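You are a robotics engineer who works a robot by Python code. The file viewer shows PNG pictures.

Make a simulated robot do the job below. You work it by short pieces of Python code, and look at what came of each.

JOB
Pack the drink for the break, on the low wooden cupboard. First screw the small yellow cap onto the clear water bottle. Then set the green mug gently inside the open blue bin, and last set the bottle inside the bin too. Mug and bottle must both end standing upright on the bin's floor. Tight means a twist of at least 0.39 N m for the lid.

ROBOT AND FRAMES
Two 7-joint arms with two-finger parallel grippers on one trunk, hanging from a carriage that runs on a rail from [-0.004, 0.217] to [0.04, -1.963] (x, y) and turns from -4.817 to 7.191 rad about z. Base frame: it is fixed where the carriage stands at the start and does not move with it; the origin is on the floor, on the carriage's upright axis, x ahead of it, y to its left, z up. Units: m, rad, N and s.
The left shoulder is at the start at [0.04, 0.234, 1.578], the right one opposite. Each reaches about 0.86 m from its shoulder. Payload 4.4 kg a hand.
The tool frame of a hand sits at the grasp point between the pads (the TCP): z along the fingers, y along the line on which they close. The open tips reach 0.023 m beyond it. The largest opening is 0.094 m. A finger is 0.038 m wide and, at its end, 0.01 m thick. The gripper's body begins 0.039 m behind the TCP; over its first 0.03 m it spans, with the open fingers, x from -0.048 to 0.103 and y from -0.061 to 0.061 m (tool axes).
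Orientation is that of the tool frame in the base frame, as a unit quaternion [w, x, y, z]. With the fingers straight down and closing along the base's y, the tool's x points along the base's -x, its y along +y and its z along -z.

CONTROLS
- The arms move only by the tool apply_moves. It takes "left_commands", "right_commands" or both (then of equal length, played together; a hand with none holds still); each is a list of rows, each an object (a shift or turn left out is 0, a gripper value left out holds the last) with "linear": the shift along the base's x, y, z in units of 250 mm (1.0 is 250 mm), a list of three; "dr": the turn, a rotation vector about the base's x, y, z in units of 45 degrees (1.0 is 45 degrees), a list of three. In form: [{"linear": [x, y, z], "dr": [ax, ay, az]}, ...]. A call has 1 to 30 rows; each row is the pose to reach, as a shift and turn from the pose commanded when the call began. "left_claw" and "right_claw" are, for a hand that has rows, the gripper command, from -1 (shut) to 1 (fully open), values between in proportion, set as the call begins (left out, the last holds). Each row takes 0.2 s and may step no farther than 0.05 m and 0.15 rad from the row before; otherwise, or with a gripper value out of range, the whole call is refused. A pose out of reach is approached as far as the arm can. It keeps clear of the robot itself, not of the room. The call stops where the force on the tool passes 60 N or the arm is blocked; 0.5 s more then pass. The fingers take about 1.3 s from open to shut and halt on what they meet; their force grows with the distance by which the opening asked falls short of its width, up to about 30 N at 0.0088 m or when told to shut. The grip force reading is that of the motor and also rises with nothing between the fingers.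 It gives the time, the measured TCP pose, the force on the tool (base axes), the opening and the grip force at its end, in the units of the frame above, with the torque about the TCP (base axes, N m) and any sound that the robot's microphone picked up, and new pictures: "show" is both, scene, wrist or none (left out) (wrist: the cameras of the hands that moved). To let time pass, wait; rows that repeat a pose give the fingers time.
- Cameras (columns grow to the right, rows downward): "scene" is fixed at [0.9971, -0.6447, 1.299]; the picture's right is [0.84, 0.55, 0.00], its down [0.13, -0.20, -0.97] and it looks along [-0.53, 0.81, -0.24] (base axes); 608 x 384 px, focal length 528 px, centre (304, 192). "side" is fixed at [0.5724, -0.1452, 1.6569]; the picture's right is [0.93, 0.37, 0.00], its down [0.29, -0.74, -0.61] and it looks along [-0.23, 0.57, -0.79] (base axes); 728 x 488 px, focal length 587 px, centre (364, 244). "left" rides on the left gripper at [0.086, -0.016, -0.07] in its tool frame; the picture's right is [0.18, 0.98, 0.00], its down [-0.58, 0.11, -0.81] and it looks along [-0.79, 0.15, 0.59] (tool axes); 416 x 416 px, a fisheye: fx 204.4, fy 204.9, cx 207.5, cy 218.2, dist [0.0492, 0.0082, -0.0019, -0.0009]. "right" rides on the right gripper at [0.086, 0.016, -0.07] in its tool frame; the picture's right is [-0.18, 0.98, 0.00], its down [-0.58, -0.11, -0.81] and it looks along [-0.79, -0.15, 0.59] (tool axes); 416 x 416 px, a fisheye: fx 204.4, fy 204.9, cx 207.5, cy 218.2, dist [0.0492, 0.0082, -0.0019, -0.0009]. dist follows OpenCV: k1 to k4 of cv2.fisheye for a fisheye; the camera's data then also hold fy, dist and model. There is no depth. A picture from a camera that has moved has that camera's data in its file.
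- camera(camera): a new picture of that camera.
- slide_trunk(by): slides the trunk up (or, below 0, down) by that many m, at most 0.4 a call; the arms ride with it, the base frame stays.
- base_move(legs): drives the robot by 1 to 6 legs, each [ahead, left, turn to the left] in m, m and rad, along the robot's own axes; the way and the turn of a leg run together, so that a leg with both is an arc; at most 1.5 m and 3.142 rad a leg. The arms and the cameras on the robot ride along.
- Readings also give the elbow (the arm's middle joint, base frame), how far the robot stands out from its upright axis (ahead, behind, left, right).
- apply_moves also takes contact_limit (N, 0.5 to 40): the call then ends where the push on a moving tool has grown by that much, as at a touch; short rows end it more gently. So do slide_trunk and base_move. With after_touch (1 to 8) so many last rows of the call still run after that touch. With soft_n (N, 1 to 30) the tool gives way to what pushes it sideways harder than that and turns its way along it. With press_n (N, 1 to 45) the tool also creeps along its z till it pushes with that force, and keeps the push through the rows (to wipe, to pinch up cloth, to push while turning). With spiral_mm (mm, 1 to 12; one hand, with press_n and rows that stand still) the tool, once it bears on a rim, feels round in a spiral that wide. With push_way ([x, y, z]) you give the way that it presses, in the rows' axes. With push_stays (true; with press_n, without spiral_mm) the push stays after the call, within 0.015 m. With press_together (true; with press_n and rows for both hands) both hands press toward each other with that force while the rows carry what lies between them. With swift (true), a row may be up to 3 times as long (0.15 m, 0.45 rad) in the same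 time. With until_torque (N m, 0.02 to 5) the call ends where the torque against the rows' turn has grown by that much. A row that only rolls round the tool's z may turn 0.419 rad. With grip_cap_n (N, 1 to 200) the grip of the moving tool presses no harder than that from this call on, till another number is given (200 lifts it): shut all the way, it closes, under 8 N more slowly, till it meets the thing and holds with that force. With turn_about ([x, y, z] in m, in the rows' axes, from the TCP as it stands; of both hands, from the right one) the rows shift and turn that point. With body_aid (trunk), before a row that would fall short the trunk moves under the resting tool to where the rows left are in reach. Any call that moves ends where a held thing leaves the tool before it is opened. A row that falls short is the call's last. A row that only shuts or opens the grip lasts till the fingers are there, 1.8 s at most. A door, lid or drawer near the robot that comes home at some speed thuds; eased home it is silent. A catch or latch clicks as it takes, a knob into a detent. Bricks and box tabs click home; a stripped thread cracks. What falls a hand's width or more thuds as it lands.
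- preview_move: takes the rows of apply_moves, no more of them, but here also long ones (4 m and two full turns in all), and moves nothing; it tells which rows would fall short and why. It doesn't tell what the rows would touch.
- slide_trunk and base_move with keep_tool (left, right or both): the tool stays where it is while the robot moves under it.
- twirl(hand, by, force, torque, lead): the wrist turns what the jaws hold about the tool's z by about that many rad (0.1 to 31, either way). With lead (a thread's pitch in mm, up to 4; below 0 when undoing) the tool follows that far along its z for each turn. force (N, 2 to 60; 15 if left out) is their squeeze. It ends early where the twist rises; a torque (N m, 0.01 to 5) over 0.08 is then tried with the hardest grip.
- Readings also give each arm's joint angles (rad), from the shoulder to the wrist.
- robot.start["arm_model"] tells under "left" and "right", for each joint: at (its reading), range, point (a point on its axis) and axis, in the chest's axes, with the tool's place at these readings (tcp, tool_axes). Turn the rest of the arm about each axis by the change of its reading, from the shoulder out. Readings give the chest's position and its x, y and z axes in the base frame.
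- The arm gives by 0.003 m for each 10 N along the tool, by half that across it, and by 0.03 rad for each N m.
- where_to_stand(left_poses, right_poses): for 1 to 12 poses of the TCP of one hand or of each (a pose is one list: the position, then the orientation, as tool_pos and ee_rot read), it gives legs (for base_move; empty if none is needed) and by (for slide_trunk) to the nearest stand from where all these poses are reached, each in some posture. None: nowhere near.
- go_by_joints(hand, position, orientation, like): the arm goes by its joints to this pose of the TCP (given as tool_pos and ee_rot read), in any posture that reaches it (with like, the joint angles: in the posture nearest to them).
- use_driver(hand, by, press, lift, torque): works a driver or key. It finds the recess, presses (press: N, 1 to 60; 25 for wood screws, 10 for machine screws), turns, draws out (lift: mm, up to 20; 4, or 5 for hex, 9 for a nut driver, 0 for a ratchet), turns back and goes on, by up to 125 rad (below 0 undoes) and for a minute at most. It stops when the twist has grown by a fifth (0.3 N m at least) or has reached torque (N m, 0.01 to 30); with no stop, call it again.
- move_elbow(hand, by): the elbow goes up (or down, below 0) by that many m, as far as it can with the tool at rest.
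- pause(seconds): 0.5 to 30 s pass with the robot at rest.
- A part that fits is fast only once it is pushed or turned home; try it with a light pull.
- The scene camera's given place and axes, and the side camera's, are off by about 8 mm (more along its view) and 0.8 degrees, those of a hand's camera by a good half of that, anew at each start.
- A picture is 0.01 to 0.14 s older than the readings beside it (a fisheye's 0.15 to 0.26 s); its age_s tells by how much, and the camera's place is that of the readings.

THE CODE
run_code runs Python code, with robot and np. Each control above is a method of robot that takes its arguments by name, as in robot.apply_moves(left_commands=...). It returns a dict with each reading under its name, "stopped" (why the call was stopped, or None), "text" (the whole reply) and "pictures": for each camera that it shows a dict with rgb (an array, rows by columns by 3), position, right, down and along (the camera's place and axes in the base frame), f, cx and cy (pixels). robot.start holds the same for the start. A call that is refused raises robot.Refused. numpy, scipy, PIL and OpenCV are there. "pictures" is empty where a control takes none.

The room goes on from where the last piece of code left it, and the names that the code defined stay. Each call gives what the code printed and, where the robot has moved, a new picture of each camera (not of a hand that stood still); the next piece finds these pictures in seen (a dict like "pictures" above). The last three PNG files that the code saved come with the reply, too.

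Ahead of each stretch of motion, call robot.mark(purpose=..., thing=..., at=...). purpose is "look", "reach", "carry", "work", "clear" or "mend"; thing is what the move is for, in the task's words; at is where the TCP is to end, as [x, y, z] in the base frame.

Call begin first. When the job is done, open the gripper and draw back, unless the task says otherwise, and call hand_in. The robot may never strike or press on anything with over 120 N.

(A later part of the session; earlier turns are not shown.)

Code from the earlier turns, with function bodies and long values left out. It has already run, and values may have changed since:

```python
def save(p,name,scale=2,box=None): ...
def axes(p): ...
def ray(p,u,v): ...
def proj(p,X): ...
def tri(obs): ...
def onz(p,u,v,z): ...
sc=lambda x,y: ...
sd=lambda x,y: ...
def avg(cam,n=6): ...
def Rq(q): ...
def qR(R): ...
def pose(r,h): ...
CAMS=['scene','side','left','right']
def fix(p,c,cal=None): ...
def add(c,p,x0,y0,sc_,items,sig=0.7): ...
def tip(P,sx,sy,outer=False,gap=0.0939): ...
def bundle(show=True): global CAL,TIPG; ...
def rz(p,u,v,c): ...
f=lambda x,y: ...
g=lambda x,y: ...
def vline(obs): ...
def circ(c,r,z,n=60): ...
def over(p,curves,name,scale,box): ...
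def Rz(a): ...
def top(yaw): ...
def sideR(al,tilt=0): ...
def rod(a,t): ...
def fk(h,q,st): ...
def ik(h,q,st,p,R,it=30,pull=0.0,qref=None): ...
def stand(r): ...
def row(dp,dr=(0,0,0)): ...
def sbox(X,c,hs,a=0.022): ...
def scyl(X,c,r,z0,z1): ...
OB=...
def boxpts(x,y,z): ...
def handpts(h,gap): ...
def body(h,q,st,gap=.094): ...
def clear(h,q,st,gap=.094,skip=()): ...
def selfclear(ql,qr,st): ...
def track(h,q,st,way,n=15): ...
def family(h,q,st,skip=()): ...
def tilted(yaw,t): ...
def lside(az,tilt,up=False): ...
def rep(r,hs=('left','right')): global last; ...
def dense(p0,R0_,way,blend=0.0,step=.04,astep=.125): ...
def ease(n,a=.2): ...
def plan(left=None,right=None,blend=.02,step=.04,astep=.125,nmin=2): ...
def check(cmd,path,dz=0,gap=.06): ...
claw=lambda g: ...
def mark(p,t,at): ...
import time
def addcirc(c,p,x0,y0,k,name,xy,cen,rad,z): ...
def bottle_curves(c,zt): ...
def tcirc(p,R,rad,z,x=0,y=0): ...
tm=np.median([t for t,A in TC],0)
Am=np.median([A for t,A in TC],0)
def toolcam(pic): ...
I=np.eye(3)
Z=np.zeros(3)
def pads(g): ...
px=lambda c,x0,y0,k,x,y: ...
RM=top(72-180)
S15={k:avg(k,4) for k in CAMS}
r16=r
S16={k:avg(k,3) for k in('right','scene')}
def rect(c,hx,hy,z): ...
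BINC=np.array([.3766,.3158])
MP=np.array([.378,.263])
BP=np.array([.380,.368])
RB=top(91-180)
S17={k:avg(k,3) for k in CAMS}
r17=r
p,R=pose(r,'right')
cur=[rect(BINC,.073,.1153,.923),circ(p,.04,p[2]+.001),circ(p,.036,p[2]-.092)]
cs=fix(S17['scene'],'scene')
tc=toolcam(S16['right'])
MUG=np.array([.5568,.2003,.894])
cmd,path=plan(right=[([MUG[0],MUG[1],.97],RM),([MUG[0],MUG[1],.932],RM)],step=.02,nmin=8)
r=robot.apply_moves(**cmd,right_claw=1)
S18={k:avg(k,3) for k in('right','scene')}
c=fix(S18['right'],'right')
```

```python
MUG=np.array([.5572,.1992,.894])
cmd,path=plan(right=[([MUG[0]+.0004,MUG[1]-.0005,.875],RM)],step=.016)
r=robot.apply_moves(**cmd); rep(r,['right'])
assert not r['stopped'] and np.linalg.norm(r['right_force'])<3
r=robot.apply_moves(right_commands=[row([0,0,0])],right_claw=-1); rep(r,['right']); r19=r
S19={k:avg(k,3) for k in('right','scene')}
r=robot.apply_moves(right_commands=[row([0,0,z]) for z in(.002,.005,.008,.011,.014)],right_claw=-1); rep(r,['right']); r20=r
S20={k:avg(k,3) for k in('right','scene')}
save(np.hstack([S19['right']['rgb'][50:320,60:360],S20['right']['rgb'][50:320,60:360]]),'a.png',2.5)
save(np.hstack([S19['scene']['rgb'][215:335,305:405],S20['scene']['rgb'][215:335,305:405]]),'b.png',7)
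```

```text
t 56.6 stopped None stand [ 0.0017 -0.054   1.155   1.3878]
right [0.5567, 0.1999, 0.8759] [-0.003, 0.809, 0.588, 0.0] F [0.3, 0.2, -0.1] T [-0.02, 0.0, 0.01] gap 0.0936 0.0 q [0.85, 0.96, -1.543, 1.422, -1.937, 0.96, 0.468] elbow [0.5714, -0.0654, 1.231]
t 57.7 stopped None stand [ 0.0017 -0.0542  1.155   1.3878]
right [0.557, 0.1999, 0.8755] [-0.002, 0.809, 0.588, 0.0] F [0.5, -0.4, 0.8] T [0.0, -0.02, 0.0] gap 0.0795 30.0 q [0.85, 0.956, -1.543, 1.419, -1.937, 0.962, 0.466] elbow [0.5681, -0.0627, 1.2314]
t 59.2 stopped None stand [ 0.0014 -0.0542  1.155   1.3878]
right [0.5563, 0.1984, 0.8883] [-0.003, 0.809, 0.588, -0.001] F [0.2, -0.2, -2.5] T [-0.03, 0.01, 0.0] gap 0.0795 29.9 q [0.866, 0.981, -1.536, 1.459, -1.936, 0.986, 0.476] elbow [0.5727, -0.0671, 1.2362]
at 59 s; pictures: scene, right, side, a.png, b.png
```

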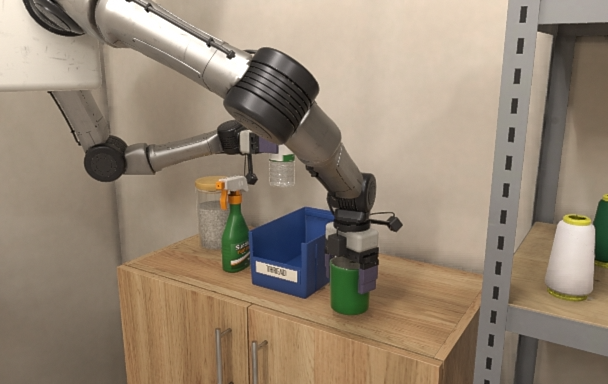

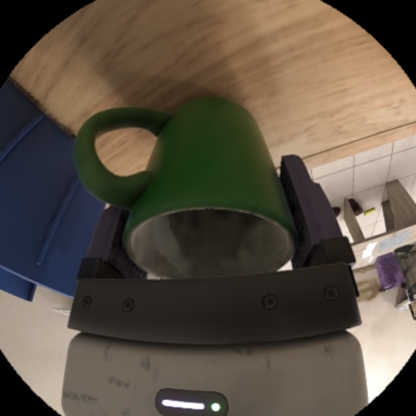

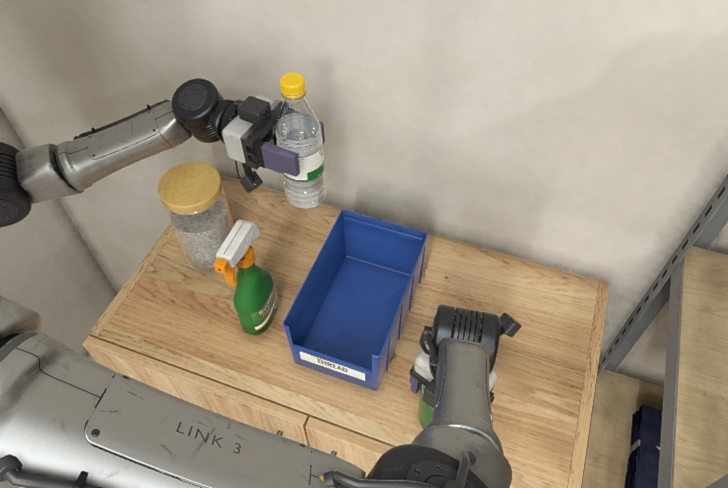

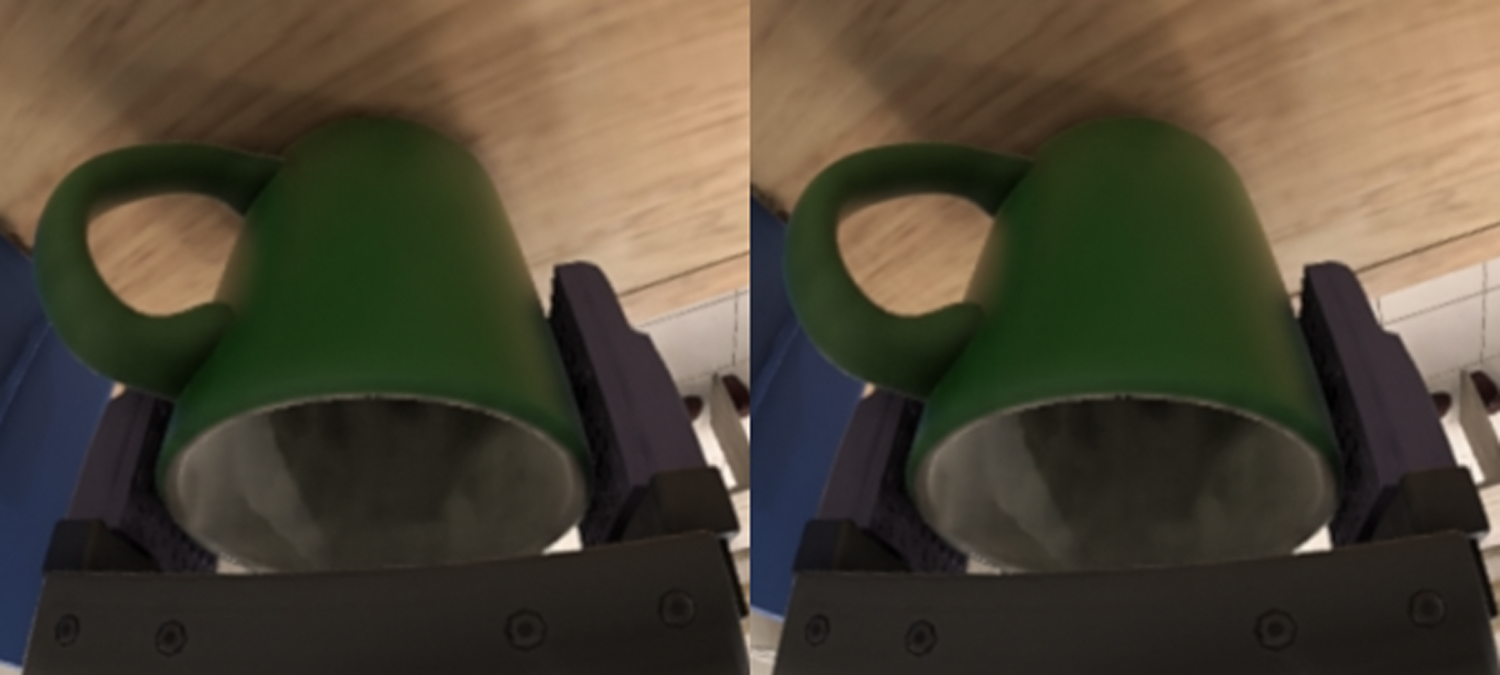

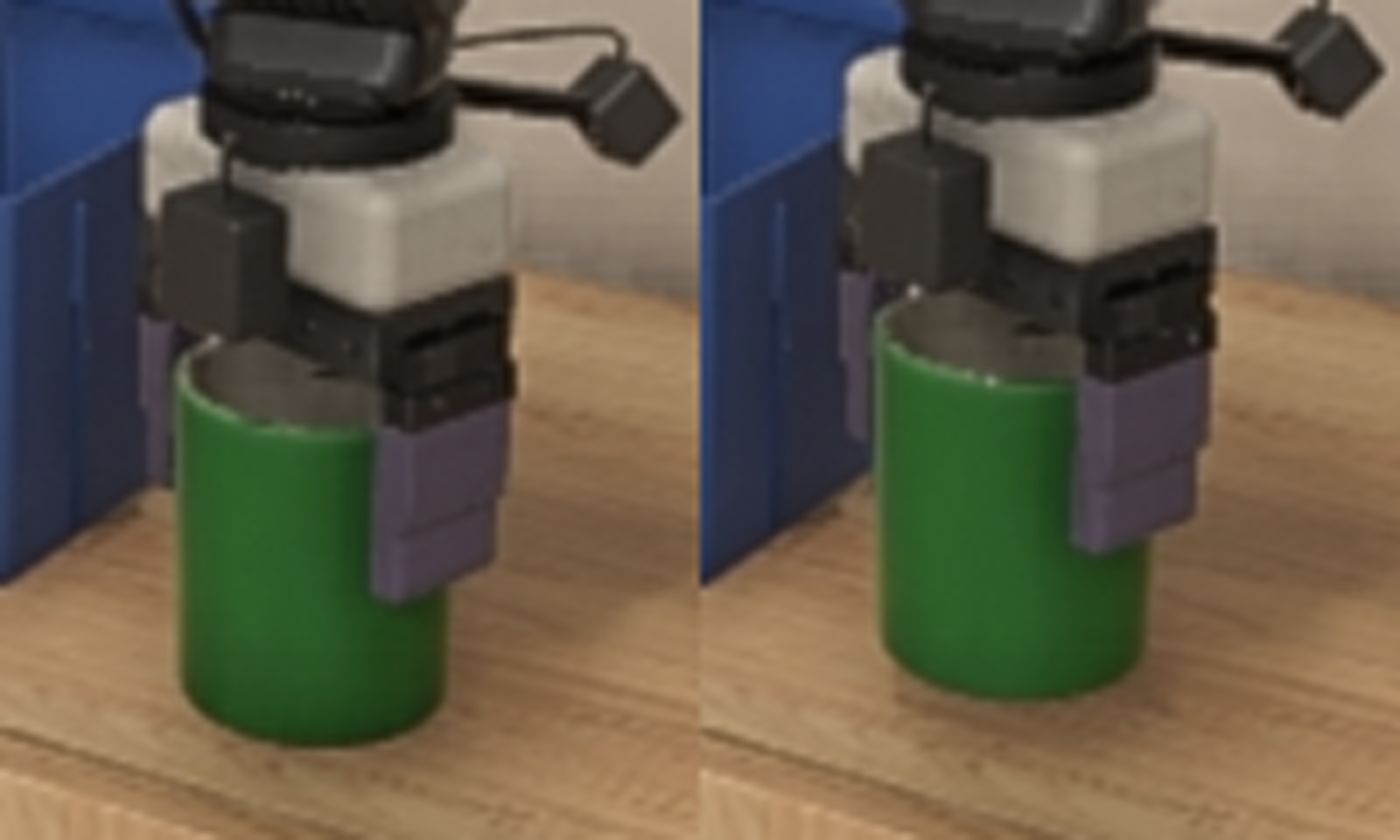

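```python
p,R=pose(last,'right')
cmd,path=plan(right=[([p[0],p[1]+.01,1.032],top(76-180)),([MP[0]+.008,MP[1]-.002,1.032],RB),([MP[0],MP[1],1.005],RB)],blend=.018,step=.024)
print(min(OB['bin'](np.vstack([circ(p_,.041,p_[2]-.077),p_+R_@np.array([.073*np.cos(.64),-.073*np.sin(.64),.05])])).min() for p_,R_ in path['right']),len(path['right']))
mark('carry','green mug',[*MP,.879])
r=robot.apply_moves(**cmd,right_claw=-1); rep(r)
time.sleep(.3)
S21={k:avg(k,3) for k in CAMS}; r21=r
p,R=pose(r,'right');print(S21['right']['position']-R@tm)
cur=[rect(BINC,.073,.1153,.923),circ(p,.04,p[2]+.018),circ(p,.036,p[2]-.074),circ(p,.04,.803)]
over(fix(S21['right'],'right'),cur,'a.png',3,(20,0,400,290)); over(fix(S21['scene'],'scene'),cur,'b.png',6,(230,130,380,310))
```

```text
0.013755244070791345 18
t 63.2 stopped None stand [ 0.0008 -0.0547  1.155   1.3886]
left [0.2534, 0.3906, 1.0868] [0.707, 0.03, 0.705, -0.038] F [-0.4, 0.2, -0.4] T [-0.01, 0.02, 0.02] gap 0.0599 29.8 q [0.276, 0.068, -0.459, 1.606, 1.511, -0.803, -1.213] elbow [-0.1546, 0.2007, 1.0346]
right [0.3789, 0.2627, 1.0041] [0.001, 0.702, 0.712, 0.001] F [-0.2, -1.4, -3.4] T [-0.03, -0.01, 0.02] gap 0.0795 29.9 q [1.037, 0.819, -1.525, 1.895, -2.033, 1.368, 0.682] elbow [0.5559, 0.006, 1.2449]
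[0.3784 0.2651 1.0063]
at 63 s; pictures: scene, right, side, a.png, b.png
```

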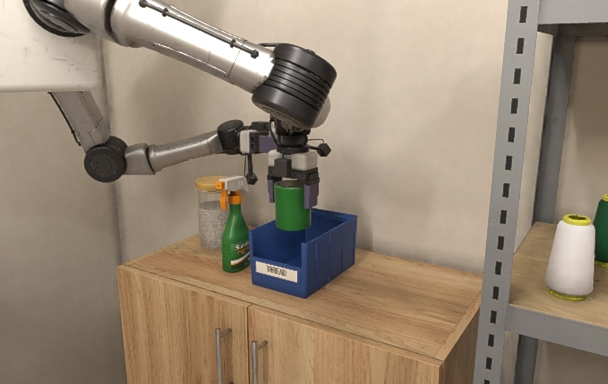

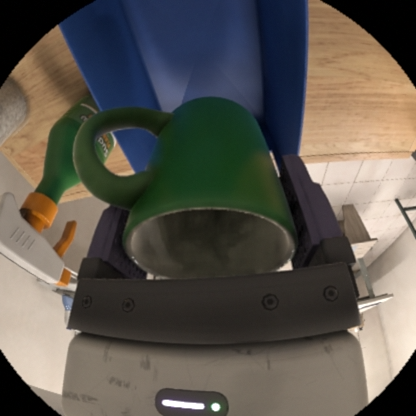

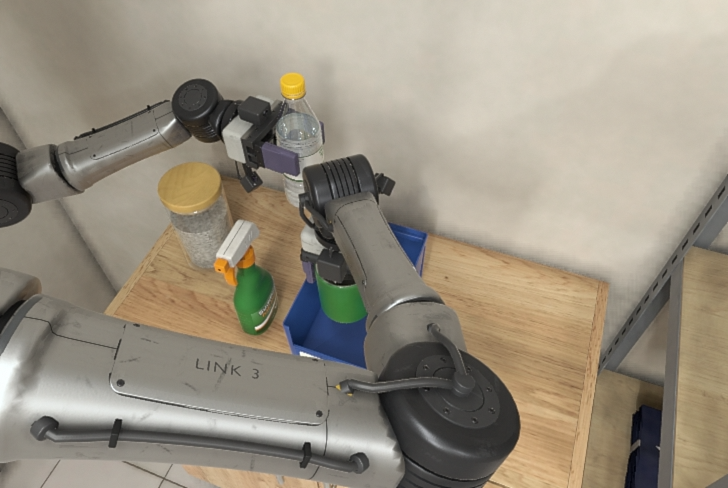

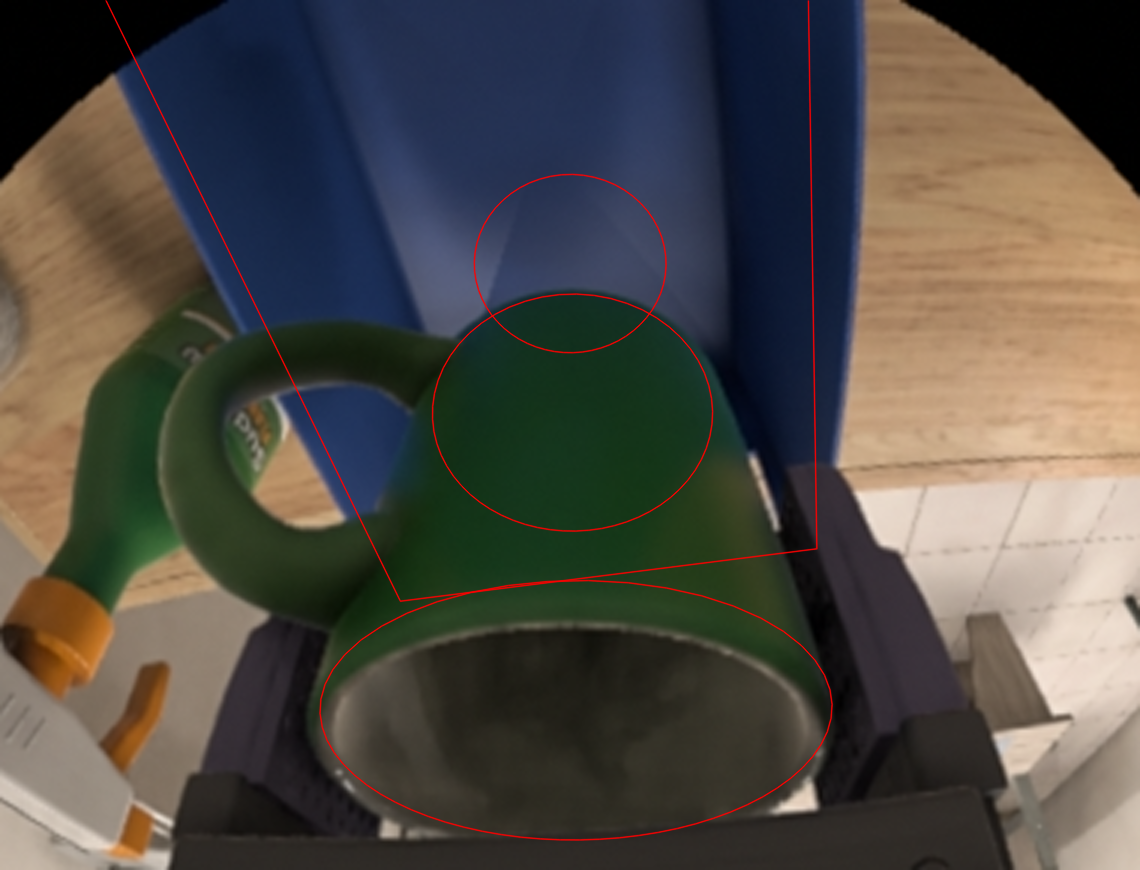

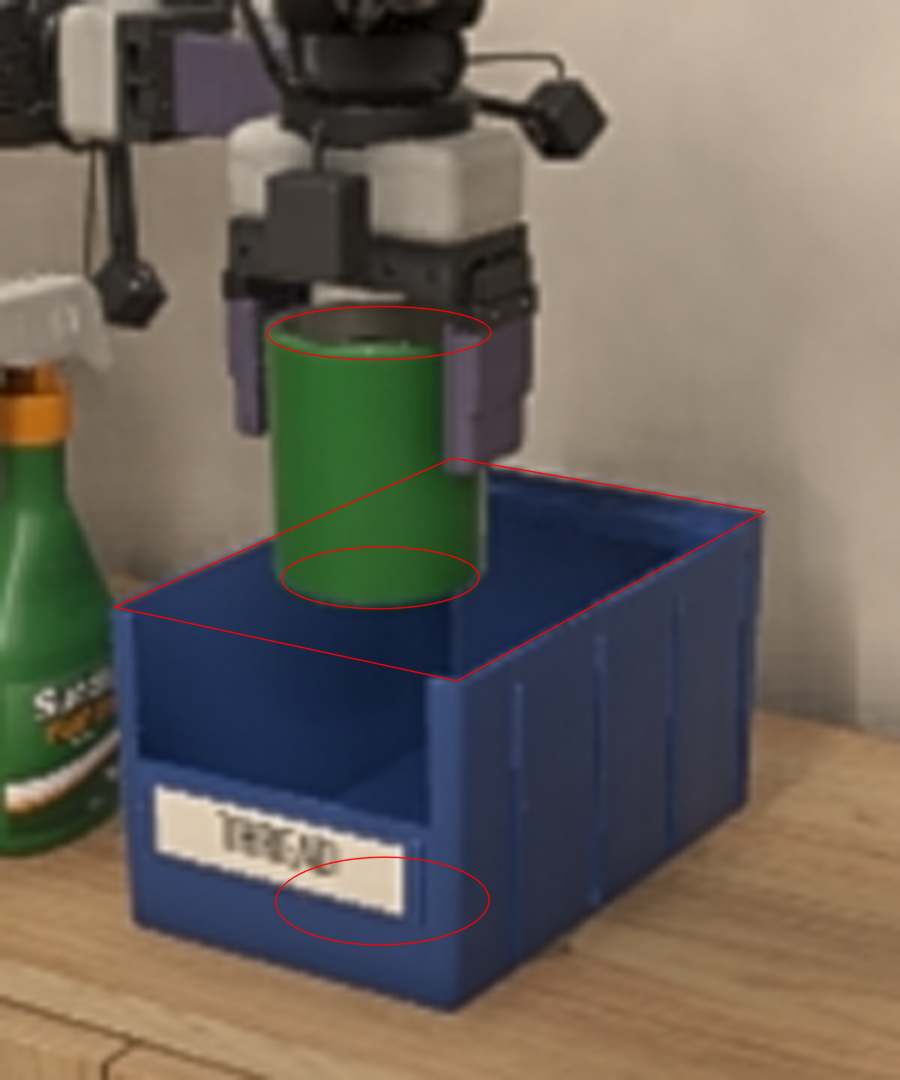

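```python
c=fix(S21['right'],'right')
wl=onz(*px(c,20,0,3,315,470),.923); wr=onz(*px(c,20,0,3,848,370),.923); print(wl,wr,(wl+wr)/2)
assert abs((wl[0]+wr[0])/2-.3785)<.003
p,R=pose(last,'right')
cmd,path=plan(right=[([p[0]-.0005,p[1]-.001,.890],RB)],step=.02)
r=robot.apply_moves(**cmd); rep(r,['right'])
assert not r['stopped'] and r['right_force'][2]<-1
r=robot.apply_moves(right_commands=[row([0,0,-z]) for z in np.arange(.003,.0211,.002)],contact_limit=3); rep(r,['right'])
S22={k:avg(k,3) for k in('right','scene','side')}
save(S22['scene'],'a.png',7,(235,170,375,305)); save(S22['right'],'b.png',2.5)
```

```text
[0.3015 0.26   0.923 ] [0.4529 0.2682 0.923 ] [0.3772 0.2641 0.923 ]
t 65.7 stopped None stand [ 0.0004 -0.054   1.155   1.389 ]
right [0.3775, 0.2627, 0.8913] [0.001, 0.702, 0.712, 0.001] F [-0.5, -0.3, -3.1] T [0.0, -0.03, -0.01] gap 0.0795 29.8 q [0.89, 0.714, -1.59, 1.635, -2.15, 1.168, 0.616] elbow [0.5296, 0.0117, 1.1989]
t 67.8 stopped stopped in row 8 (right hand): the force on the tool changed by as much as was asked; the commanded pose now lies on the row's line, as far along as the tool got stand [ 0.0004 -0.0541  1.155   1.3889]
right [0.3776, 0.2611, 0.8782] [0.0, 0.702, 0.712, 0.001] F [0.6, -0.2, -1.5] T [-0.03, 0.01, 0.03] gap 0.0795 30.0 q [0.873, 0.7, -1.593, 1.6, -2.159, 1.143, 0.604] elbow [0.525, 0.0113, 1.1907]
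at 68 s; pictures: scene, right, side, a.png, b.png
```

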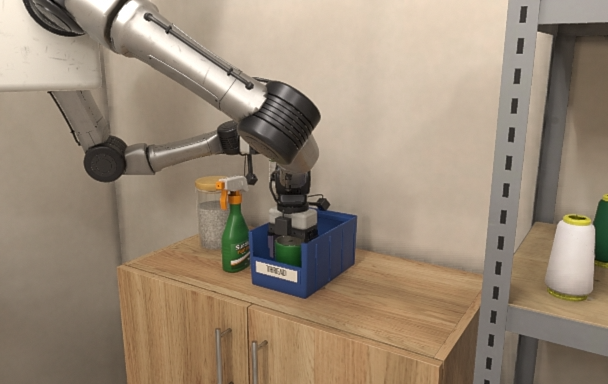

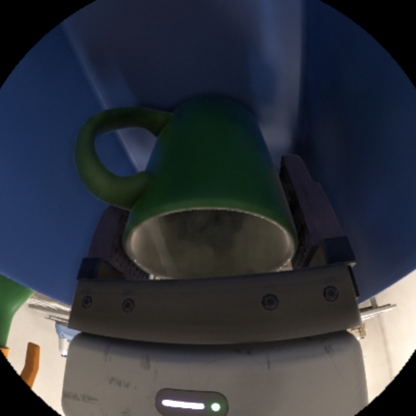

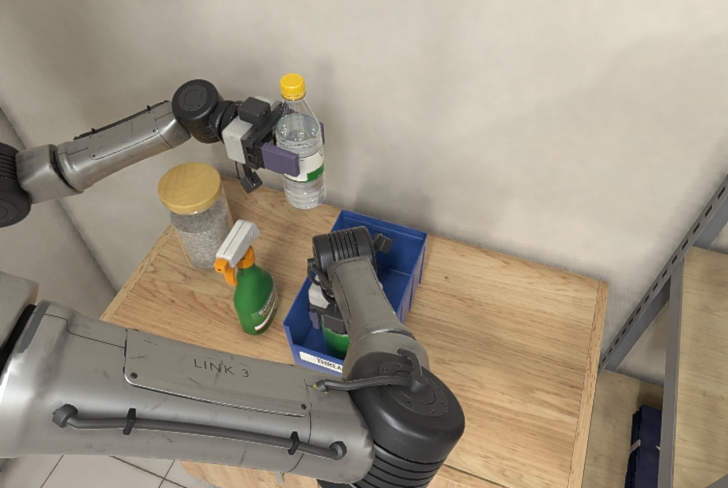

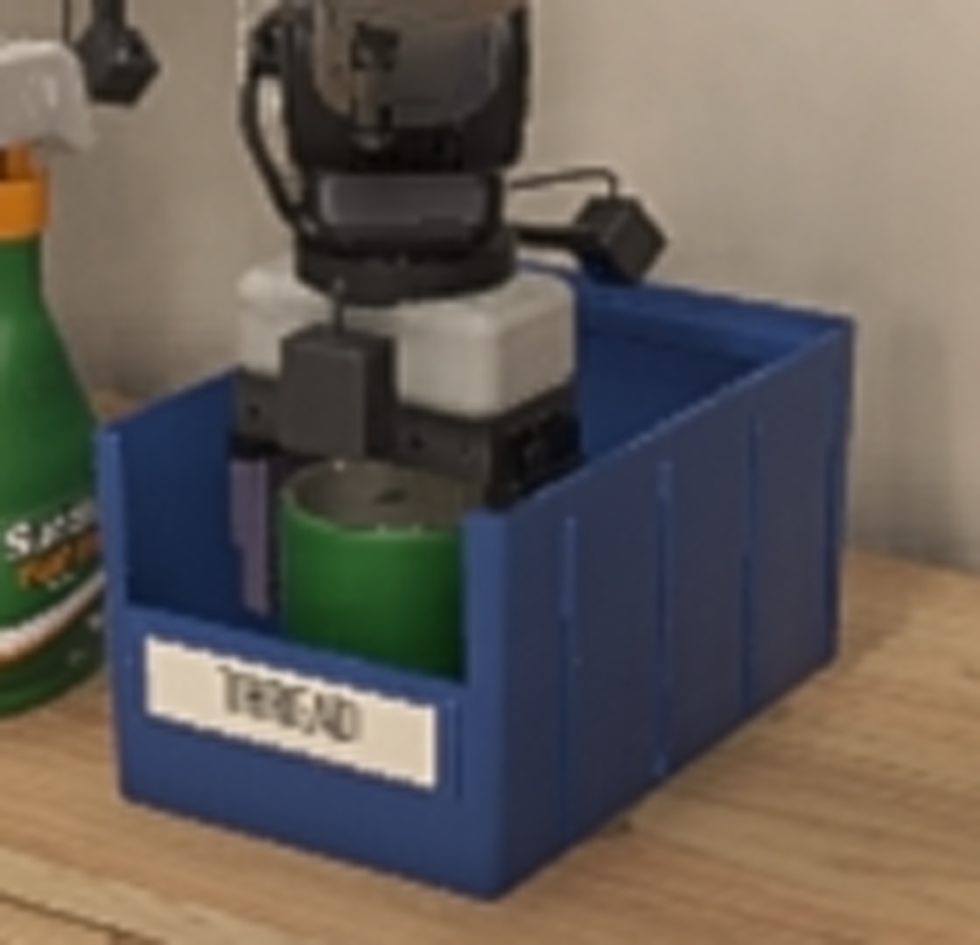

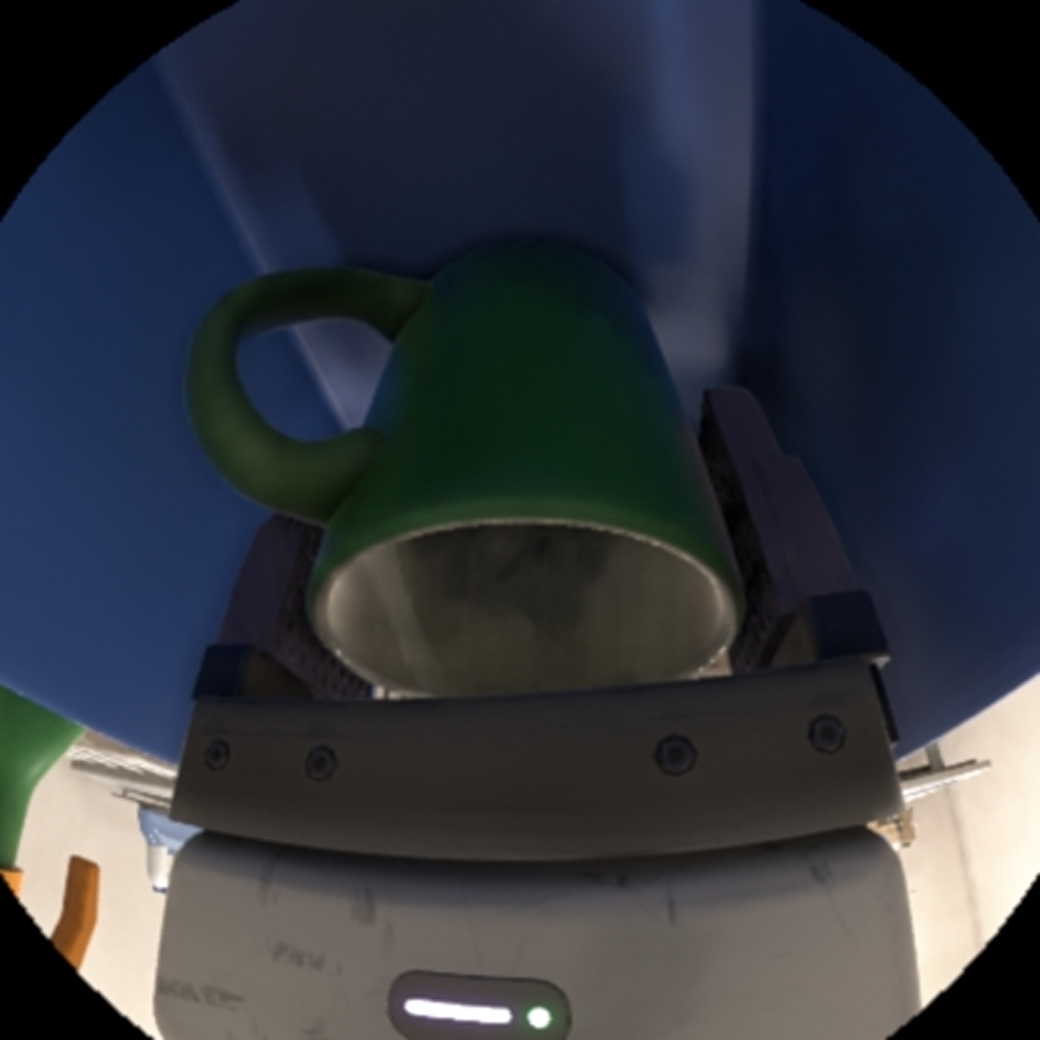

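```python
p,R=pose(last,'right')
mark('clear','green mug',[p[0],p[1],.98])
r=robot.apply_moves(right_commands=[row([0,0,0])],right_claw=claw(.091)); rep(r,['right'])
assert r['right_finger_gap']>.088
CT=np.array([.2592,.3900,1.198]); RT=top(70-180)
cmd,path=plan(right=[([p[0],p[1],1.0],RB),([.345,.30,1.24],RT),([CT[0]+.005,CT[1]-.005,1.25],RT),([CT[0],CT[1],1.235],RT)],blend=.015,step=.04)
print([(p_-p).round(3) for p_,R_ in path['right'][:6]],[(p_-CT).round(3) for p_,R_ in path['right'][-8:]])
check(cmd,path,gap=.091)
```

```text
t 68.6 stopped None stand [ 0.0005 -0.054   1.155   1.389 ]
right [0.379, 0.2628, 0.8782] [0.0, 0.702, 0.712, 0.001] F [-0.3, 0.7, -0.1] T [-0.01, 0.01, 0.01] gap 0.0916 0.1 q [0.873, 0.698, -1.592, 1.597, -2.157, 1.143, 0.602] elbow [0.5268, 0.0129, 1.1912]
[array([0.001, 0.002, 0.008]), array([0.001, 0.001, 0.028]), array([0.001, 0.001, 0.06 ]), array([0.   , 0.   , 0.098]), array([-0.002,  0.002,  0.136]), array([-0.007,  0.008,  0.173])] [array([ 0.096, -0.102, -0.034]), array([ 0.091, -0.096,  0.003]), array([ 0.083, -0.087,  0.036]), array([ 0.061, -0.064,  0.045]), array([ 0.034, -0.036,  0.048]), array([ 0.013, -0.014,  0.049]), array([ 0.003, -0.003,  0.042]), array([-0.   , -0.   ,  0.037])]
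rows 16 {'right': (0.008, 'hand', 'bin', 0)} self (0.038, 'hand', 'hand', 7)
right end q [ 1.41  0.41 -1.33  1.73 -1.69  1.76  1.22] elbow [0.4847 0.1605 1.3387] [(0.046, 'hand', 'wall'), (0.088, 'wrist', 'wall'), (0.098, 'fore', 'wall')]
every row is in reach
at 69 s; pictures: scene, right, side
```

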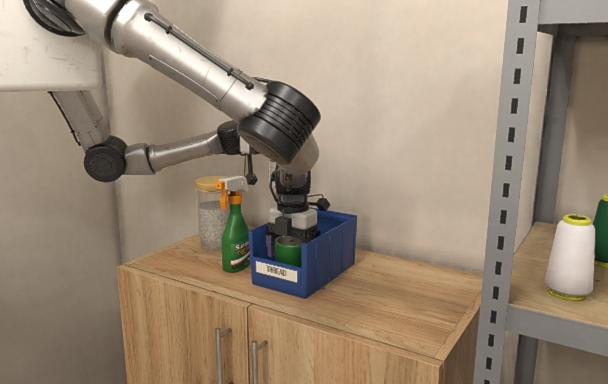

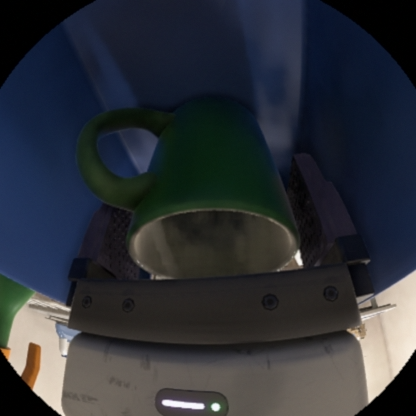

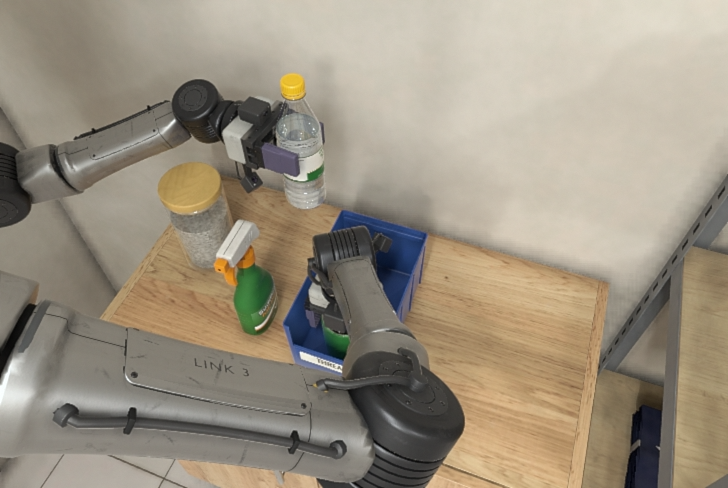

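```python
mark('reach','clear water bottle',CT)
r=robot.apply_moves(**cmd); rep(r)
time.sleep(.3)
S23={k:avg(k,3) for k in CAMS}; r23=r
print(S23['right']['position']-pose(r,'right')[1]@tm)
cur=[circ(CT,.0153,CT[2]-.001),circ(CT,.0153,CT[2]-.012)]
over(fix(S23['right'],'right'),cur,'a.png',8,(150,120,270,230)); over(fix(S23['scene'],'scene'),cur,'b.png',12,(245,55,320,125))
over(fix(S23['side'],'side'),[rect(BINC,.073,.1153,.923),circ(MP,.039,.897),circ(BP,.033,.803),circ(BP,.033,.88)],'c.png',6,(270,200,440,400))
```

```text
t 72.1 stopped None stand [ 0.0004 -0.054   1.155   1.3892]
left [0.2551, 0.3901, 1.0866] [0.707, 0.03, 0.705, -0.037] F [0.3, 0.0, -0.4] T [-0.03, 0.03, 0.02] gap 0.0599 30.1 q [0.274, 0.068, -0.459, 1.602, 1.517, -0.803, -1.22] elbow [-0.1583, 0.1995, 1.0362]
right [0.259, 0.3913, 1.2359] [0.0, 0.817, 0.577, -0.001] F [0.2, -0.3, 0.0] T [-0.01, 0.0, 0.0] gap 0.0916 0.0 q [1.454, 0.412, -1.393, 1.721, -1.656, 1.717, 1.216] elbow [0.4866, 0.1622, 1.353]
[0.2591 0.3924 1.2351]
at 72 s; pictures: scene, right, side, a.png, b.png, c.png
```

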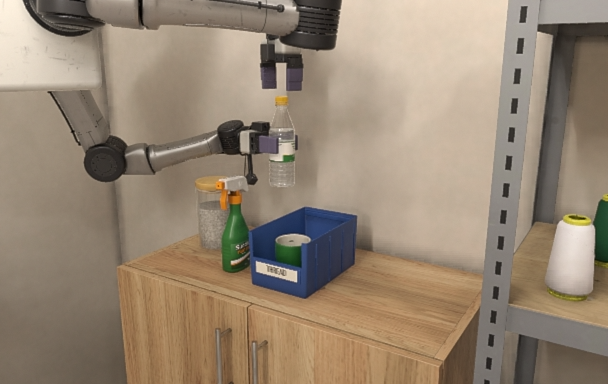

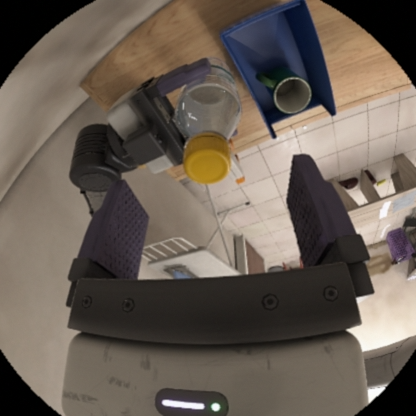

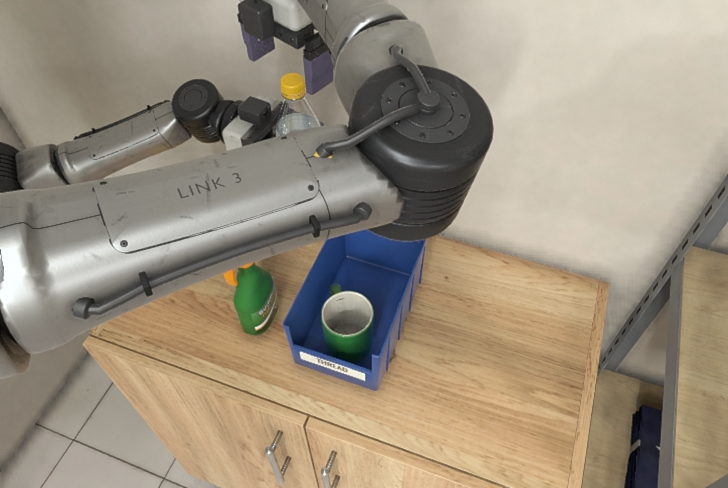

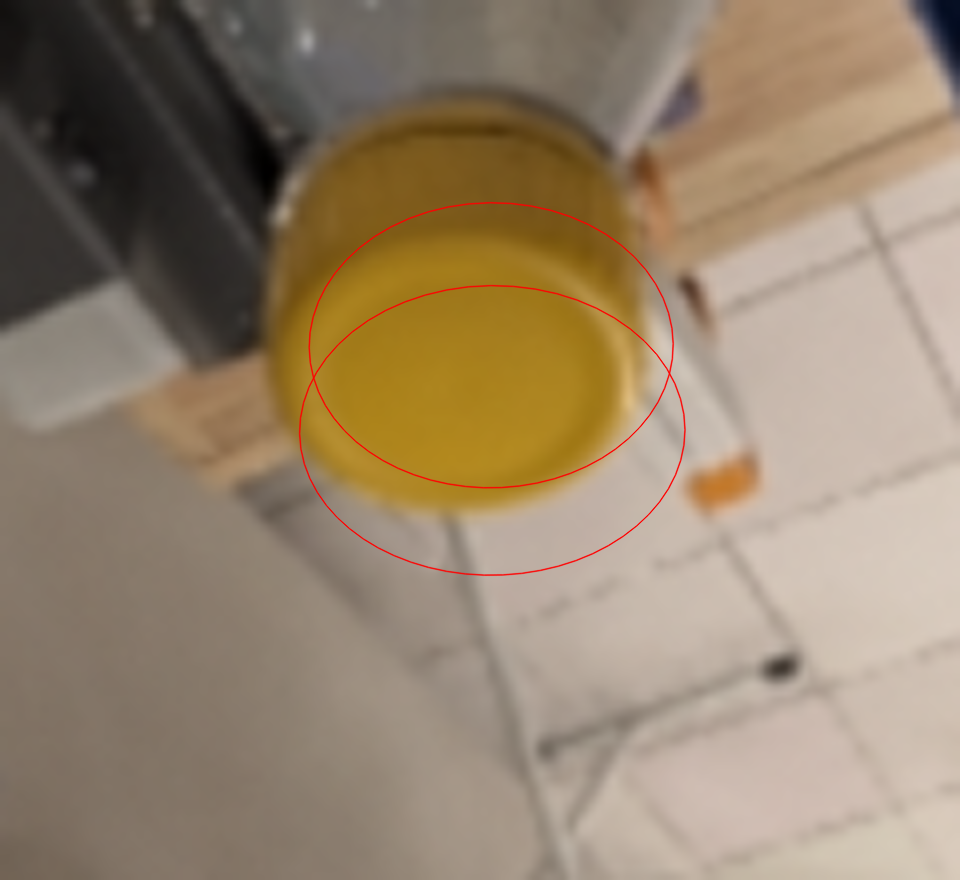

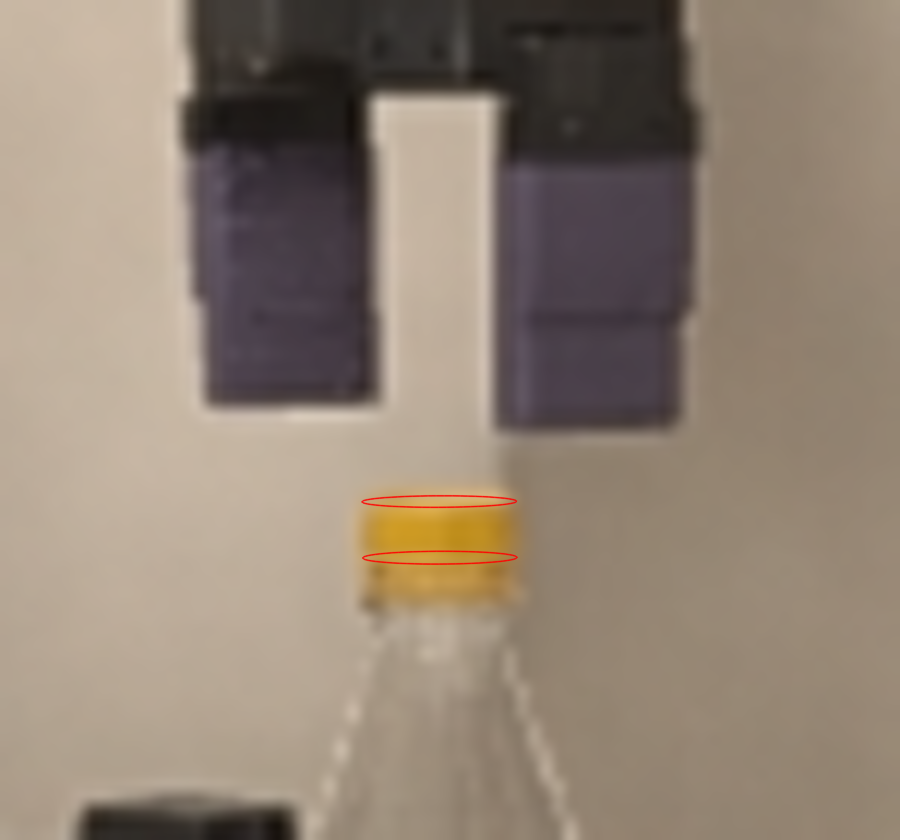

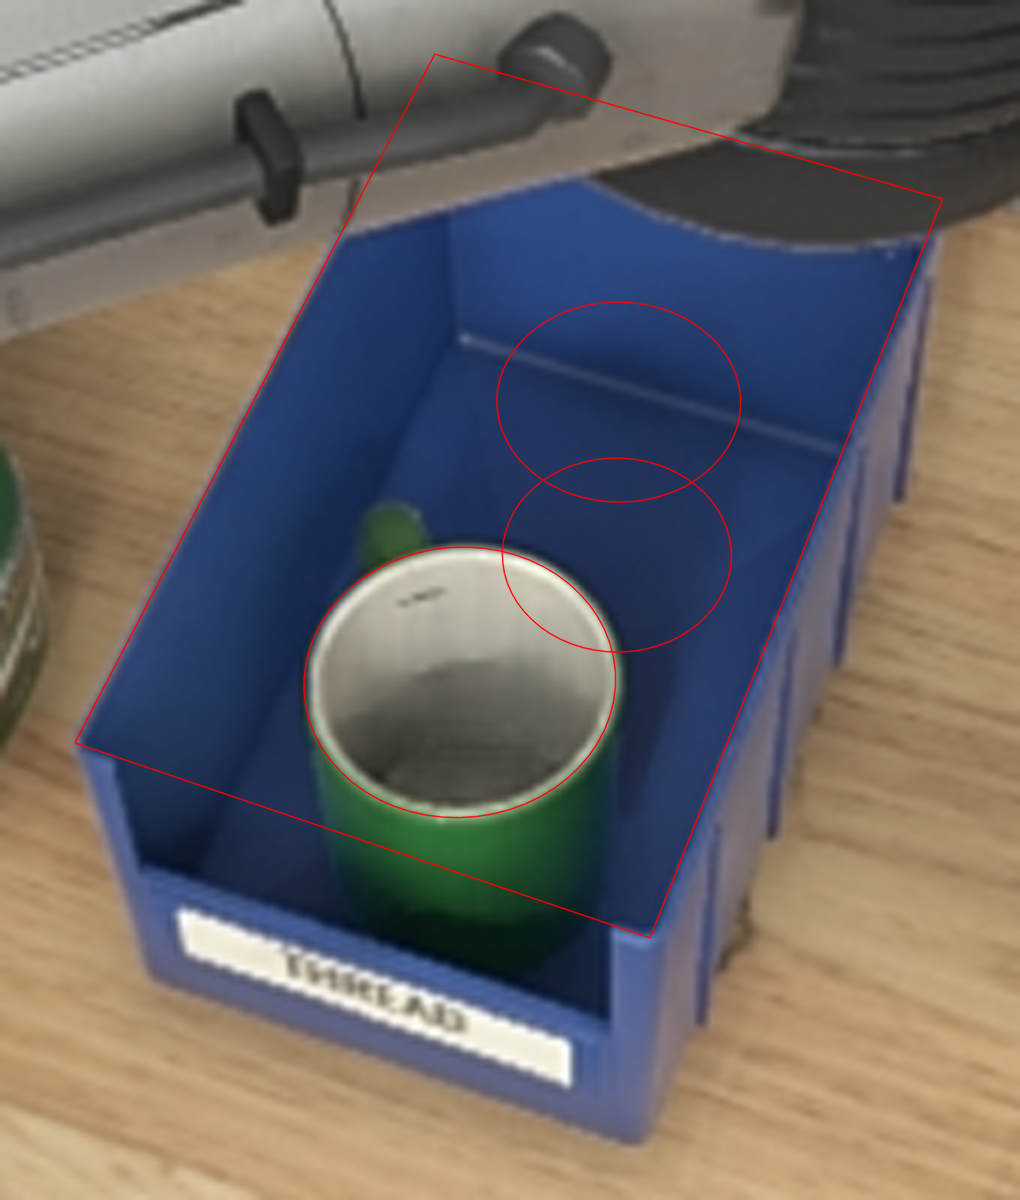

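```python
cs,cd,cr=[fix(S23[k],k) for k in('scene','side','right')]
def ycen(pic,box):
    im=pic['rgb'][box[1]:box[3],box[0]:box[2]].astype(float); w=np.clip((im[...,0]-im[...,2])/(im[...,0]+1)-.35,0,.25); yy,xx=np.mgrid[box[1]:box[3],box[0]:box[2]]
    return np.array([(w*xx).sum(),(w*yy).sum()])/w.sum()
d=ycen(S23['side'],(270,65,315,105))-ycen(S15['side'],(270,65,315,105)); print(d)
o=[px(cs,245,55,12,440,497),px(cd,265+d[0],60+d[1],14,383,268),px(cr,150,120,8,460,381)]
for idx in([0,1],[0,2],[1,2],[0,1,2]): print(idx,tri([o[i] for i in idx]))
p,R=pose(last,'right')
over(cd,[p+q@R.T for q in pads(.0916)]+cur,'a.png',9,(230,10,345,110))
```

```text
[-0.188  0.973]
[0, 1] (array([0.2599, 0.3895, 1.198 ]), [0.0001, 0.0001])
[0, 2] (array([0.258 , 0.3946, 1.1964]), [0.002, 0.002])
[1, 2] (array([0.258 , 0.3941, 1.1938]), [0.0007, 0.0007])
[0, 1, 2] (array([0.258 , 0.3937, 1.1956]), [0.0022, 0.001, 0.002])
at 72 s; pictures: a.png
```

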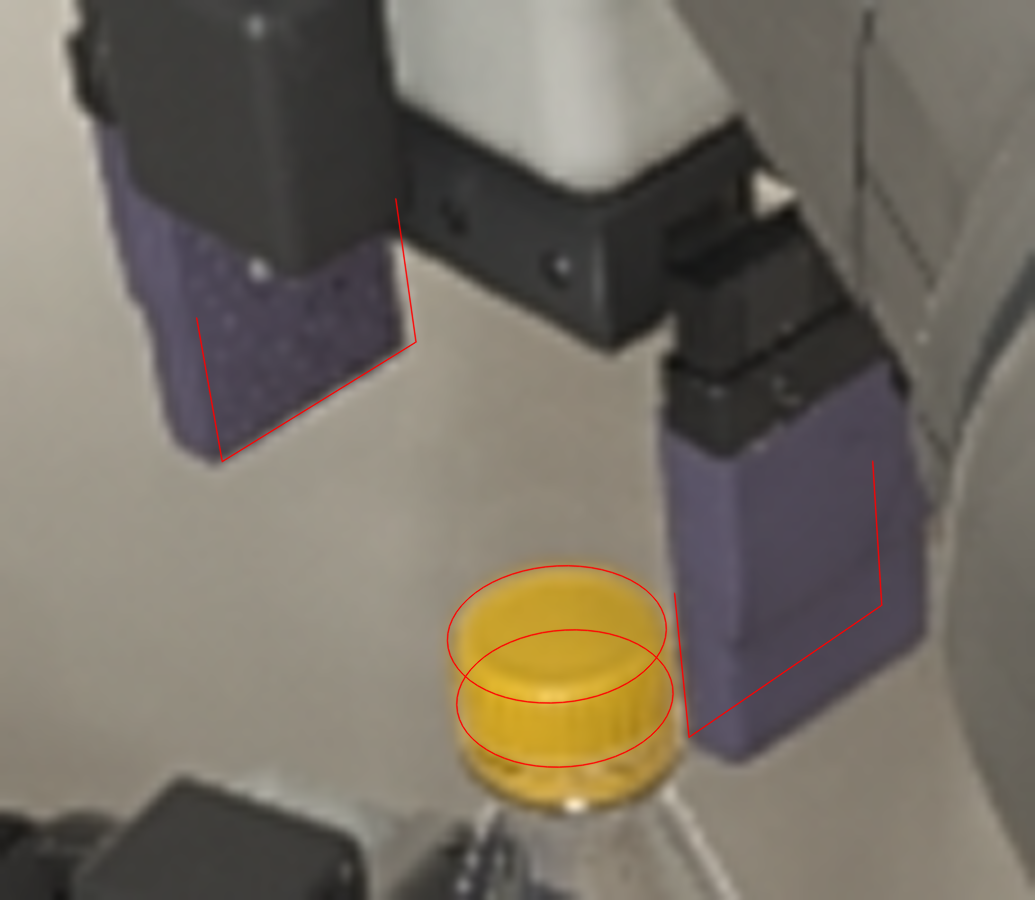

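```python
tc=toolcam(S23['right'])
for z in(.037,.039,.041): print(onz(*px(tc,150,120,8,460,381),z))
print(R.T@axes(S23['right'])-Am)
t=onz(*px(tc,150,120,8,460,381),.0395)
d1=(R@t)[:2]; d2=np.array([.2599,.3895])-[.2585,.3913]; print(d1,d2)
dd=(d1+d2)/2
cmd,path=plan(right=[(p+[dd[0],dd[1],-.038],RT)],step=.012)
r=robot.apply_moves(**cmd,right_claw=claw(.045)); rep(r)
time.sleep(.3)
S24={k:avg(k,3) for k in('right','scene')}
tc=toolcam(S24['right'])
over(tc,[tcirc(Z,I,.0153,.002),tcirc(Z,I,.0153,.013)]+pads(.045),'a.png',6,(130,140,300,290)); save(S24['scene'],'b.png',12,(245,55,320,125))
```

```text
[ 0.0053 -0.0004  0.037 ]
[ 0.0037 -0.0007  0.039 ]
[ 0.002 -0.001  0.041]
[[-0.0007 -0.0004  0.    ]
 [-0.0001 -0.0024  0.0009]
 [-0.002   0.0003  0.0004]]
[0.0003 0.0033] [ 0.0014 -0.0018]
t 73.5 stopped None stand [ 0.0005 -0.054   1.155   1.3892]
left [0.2542, 0.391, 1.0855] [0.707, 0.031, 0.705, -0.037] F [-0.1, -0.8, -0.3] T [0.03, 0.03, -0.04] gap 0.0599 29.7 q [0.274, 0.068, -0.459, 1.602, 1.517, -0.803, -1.22] elbow [-0.1583, 0.1995, 1.0362]
right [0.2593, 0.3907, 1.1976] [0.002, 0.819, 0.573, -0.002] F [-0.7, 0.6, 0.3] T [0.0, 0.01, 0.02] gap 0.0451 0.0 q [1.398, 0.417, -1.428, 1.717, -1.716, 1.667, 1.213] elbow [0.4878, 0.1569, 1.334]
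at 74 s; pictures: scene, right, side, a.png, b.png
```

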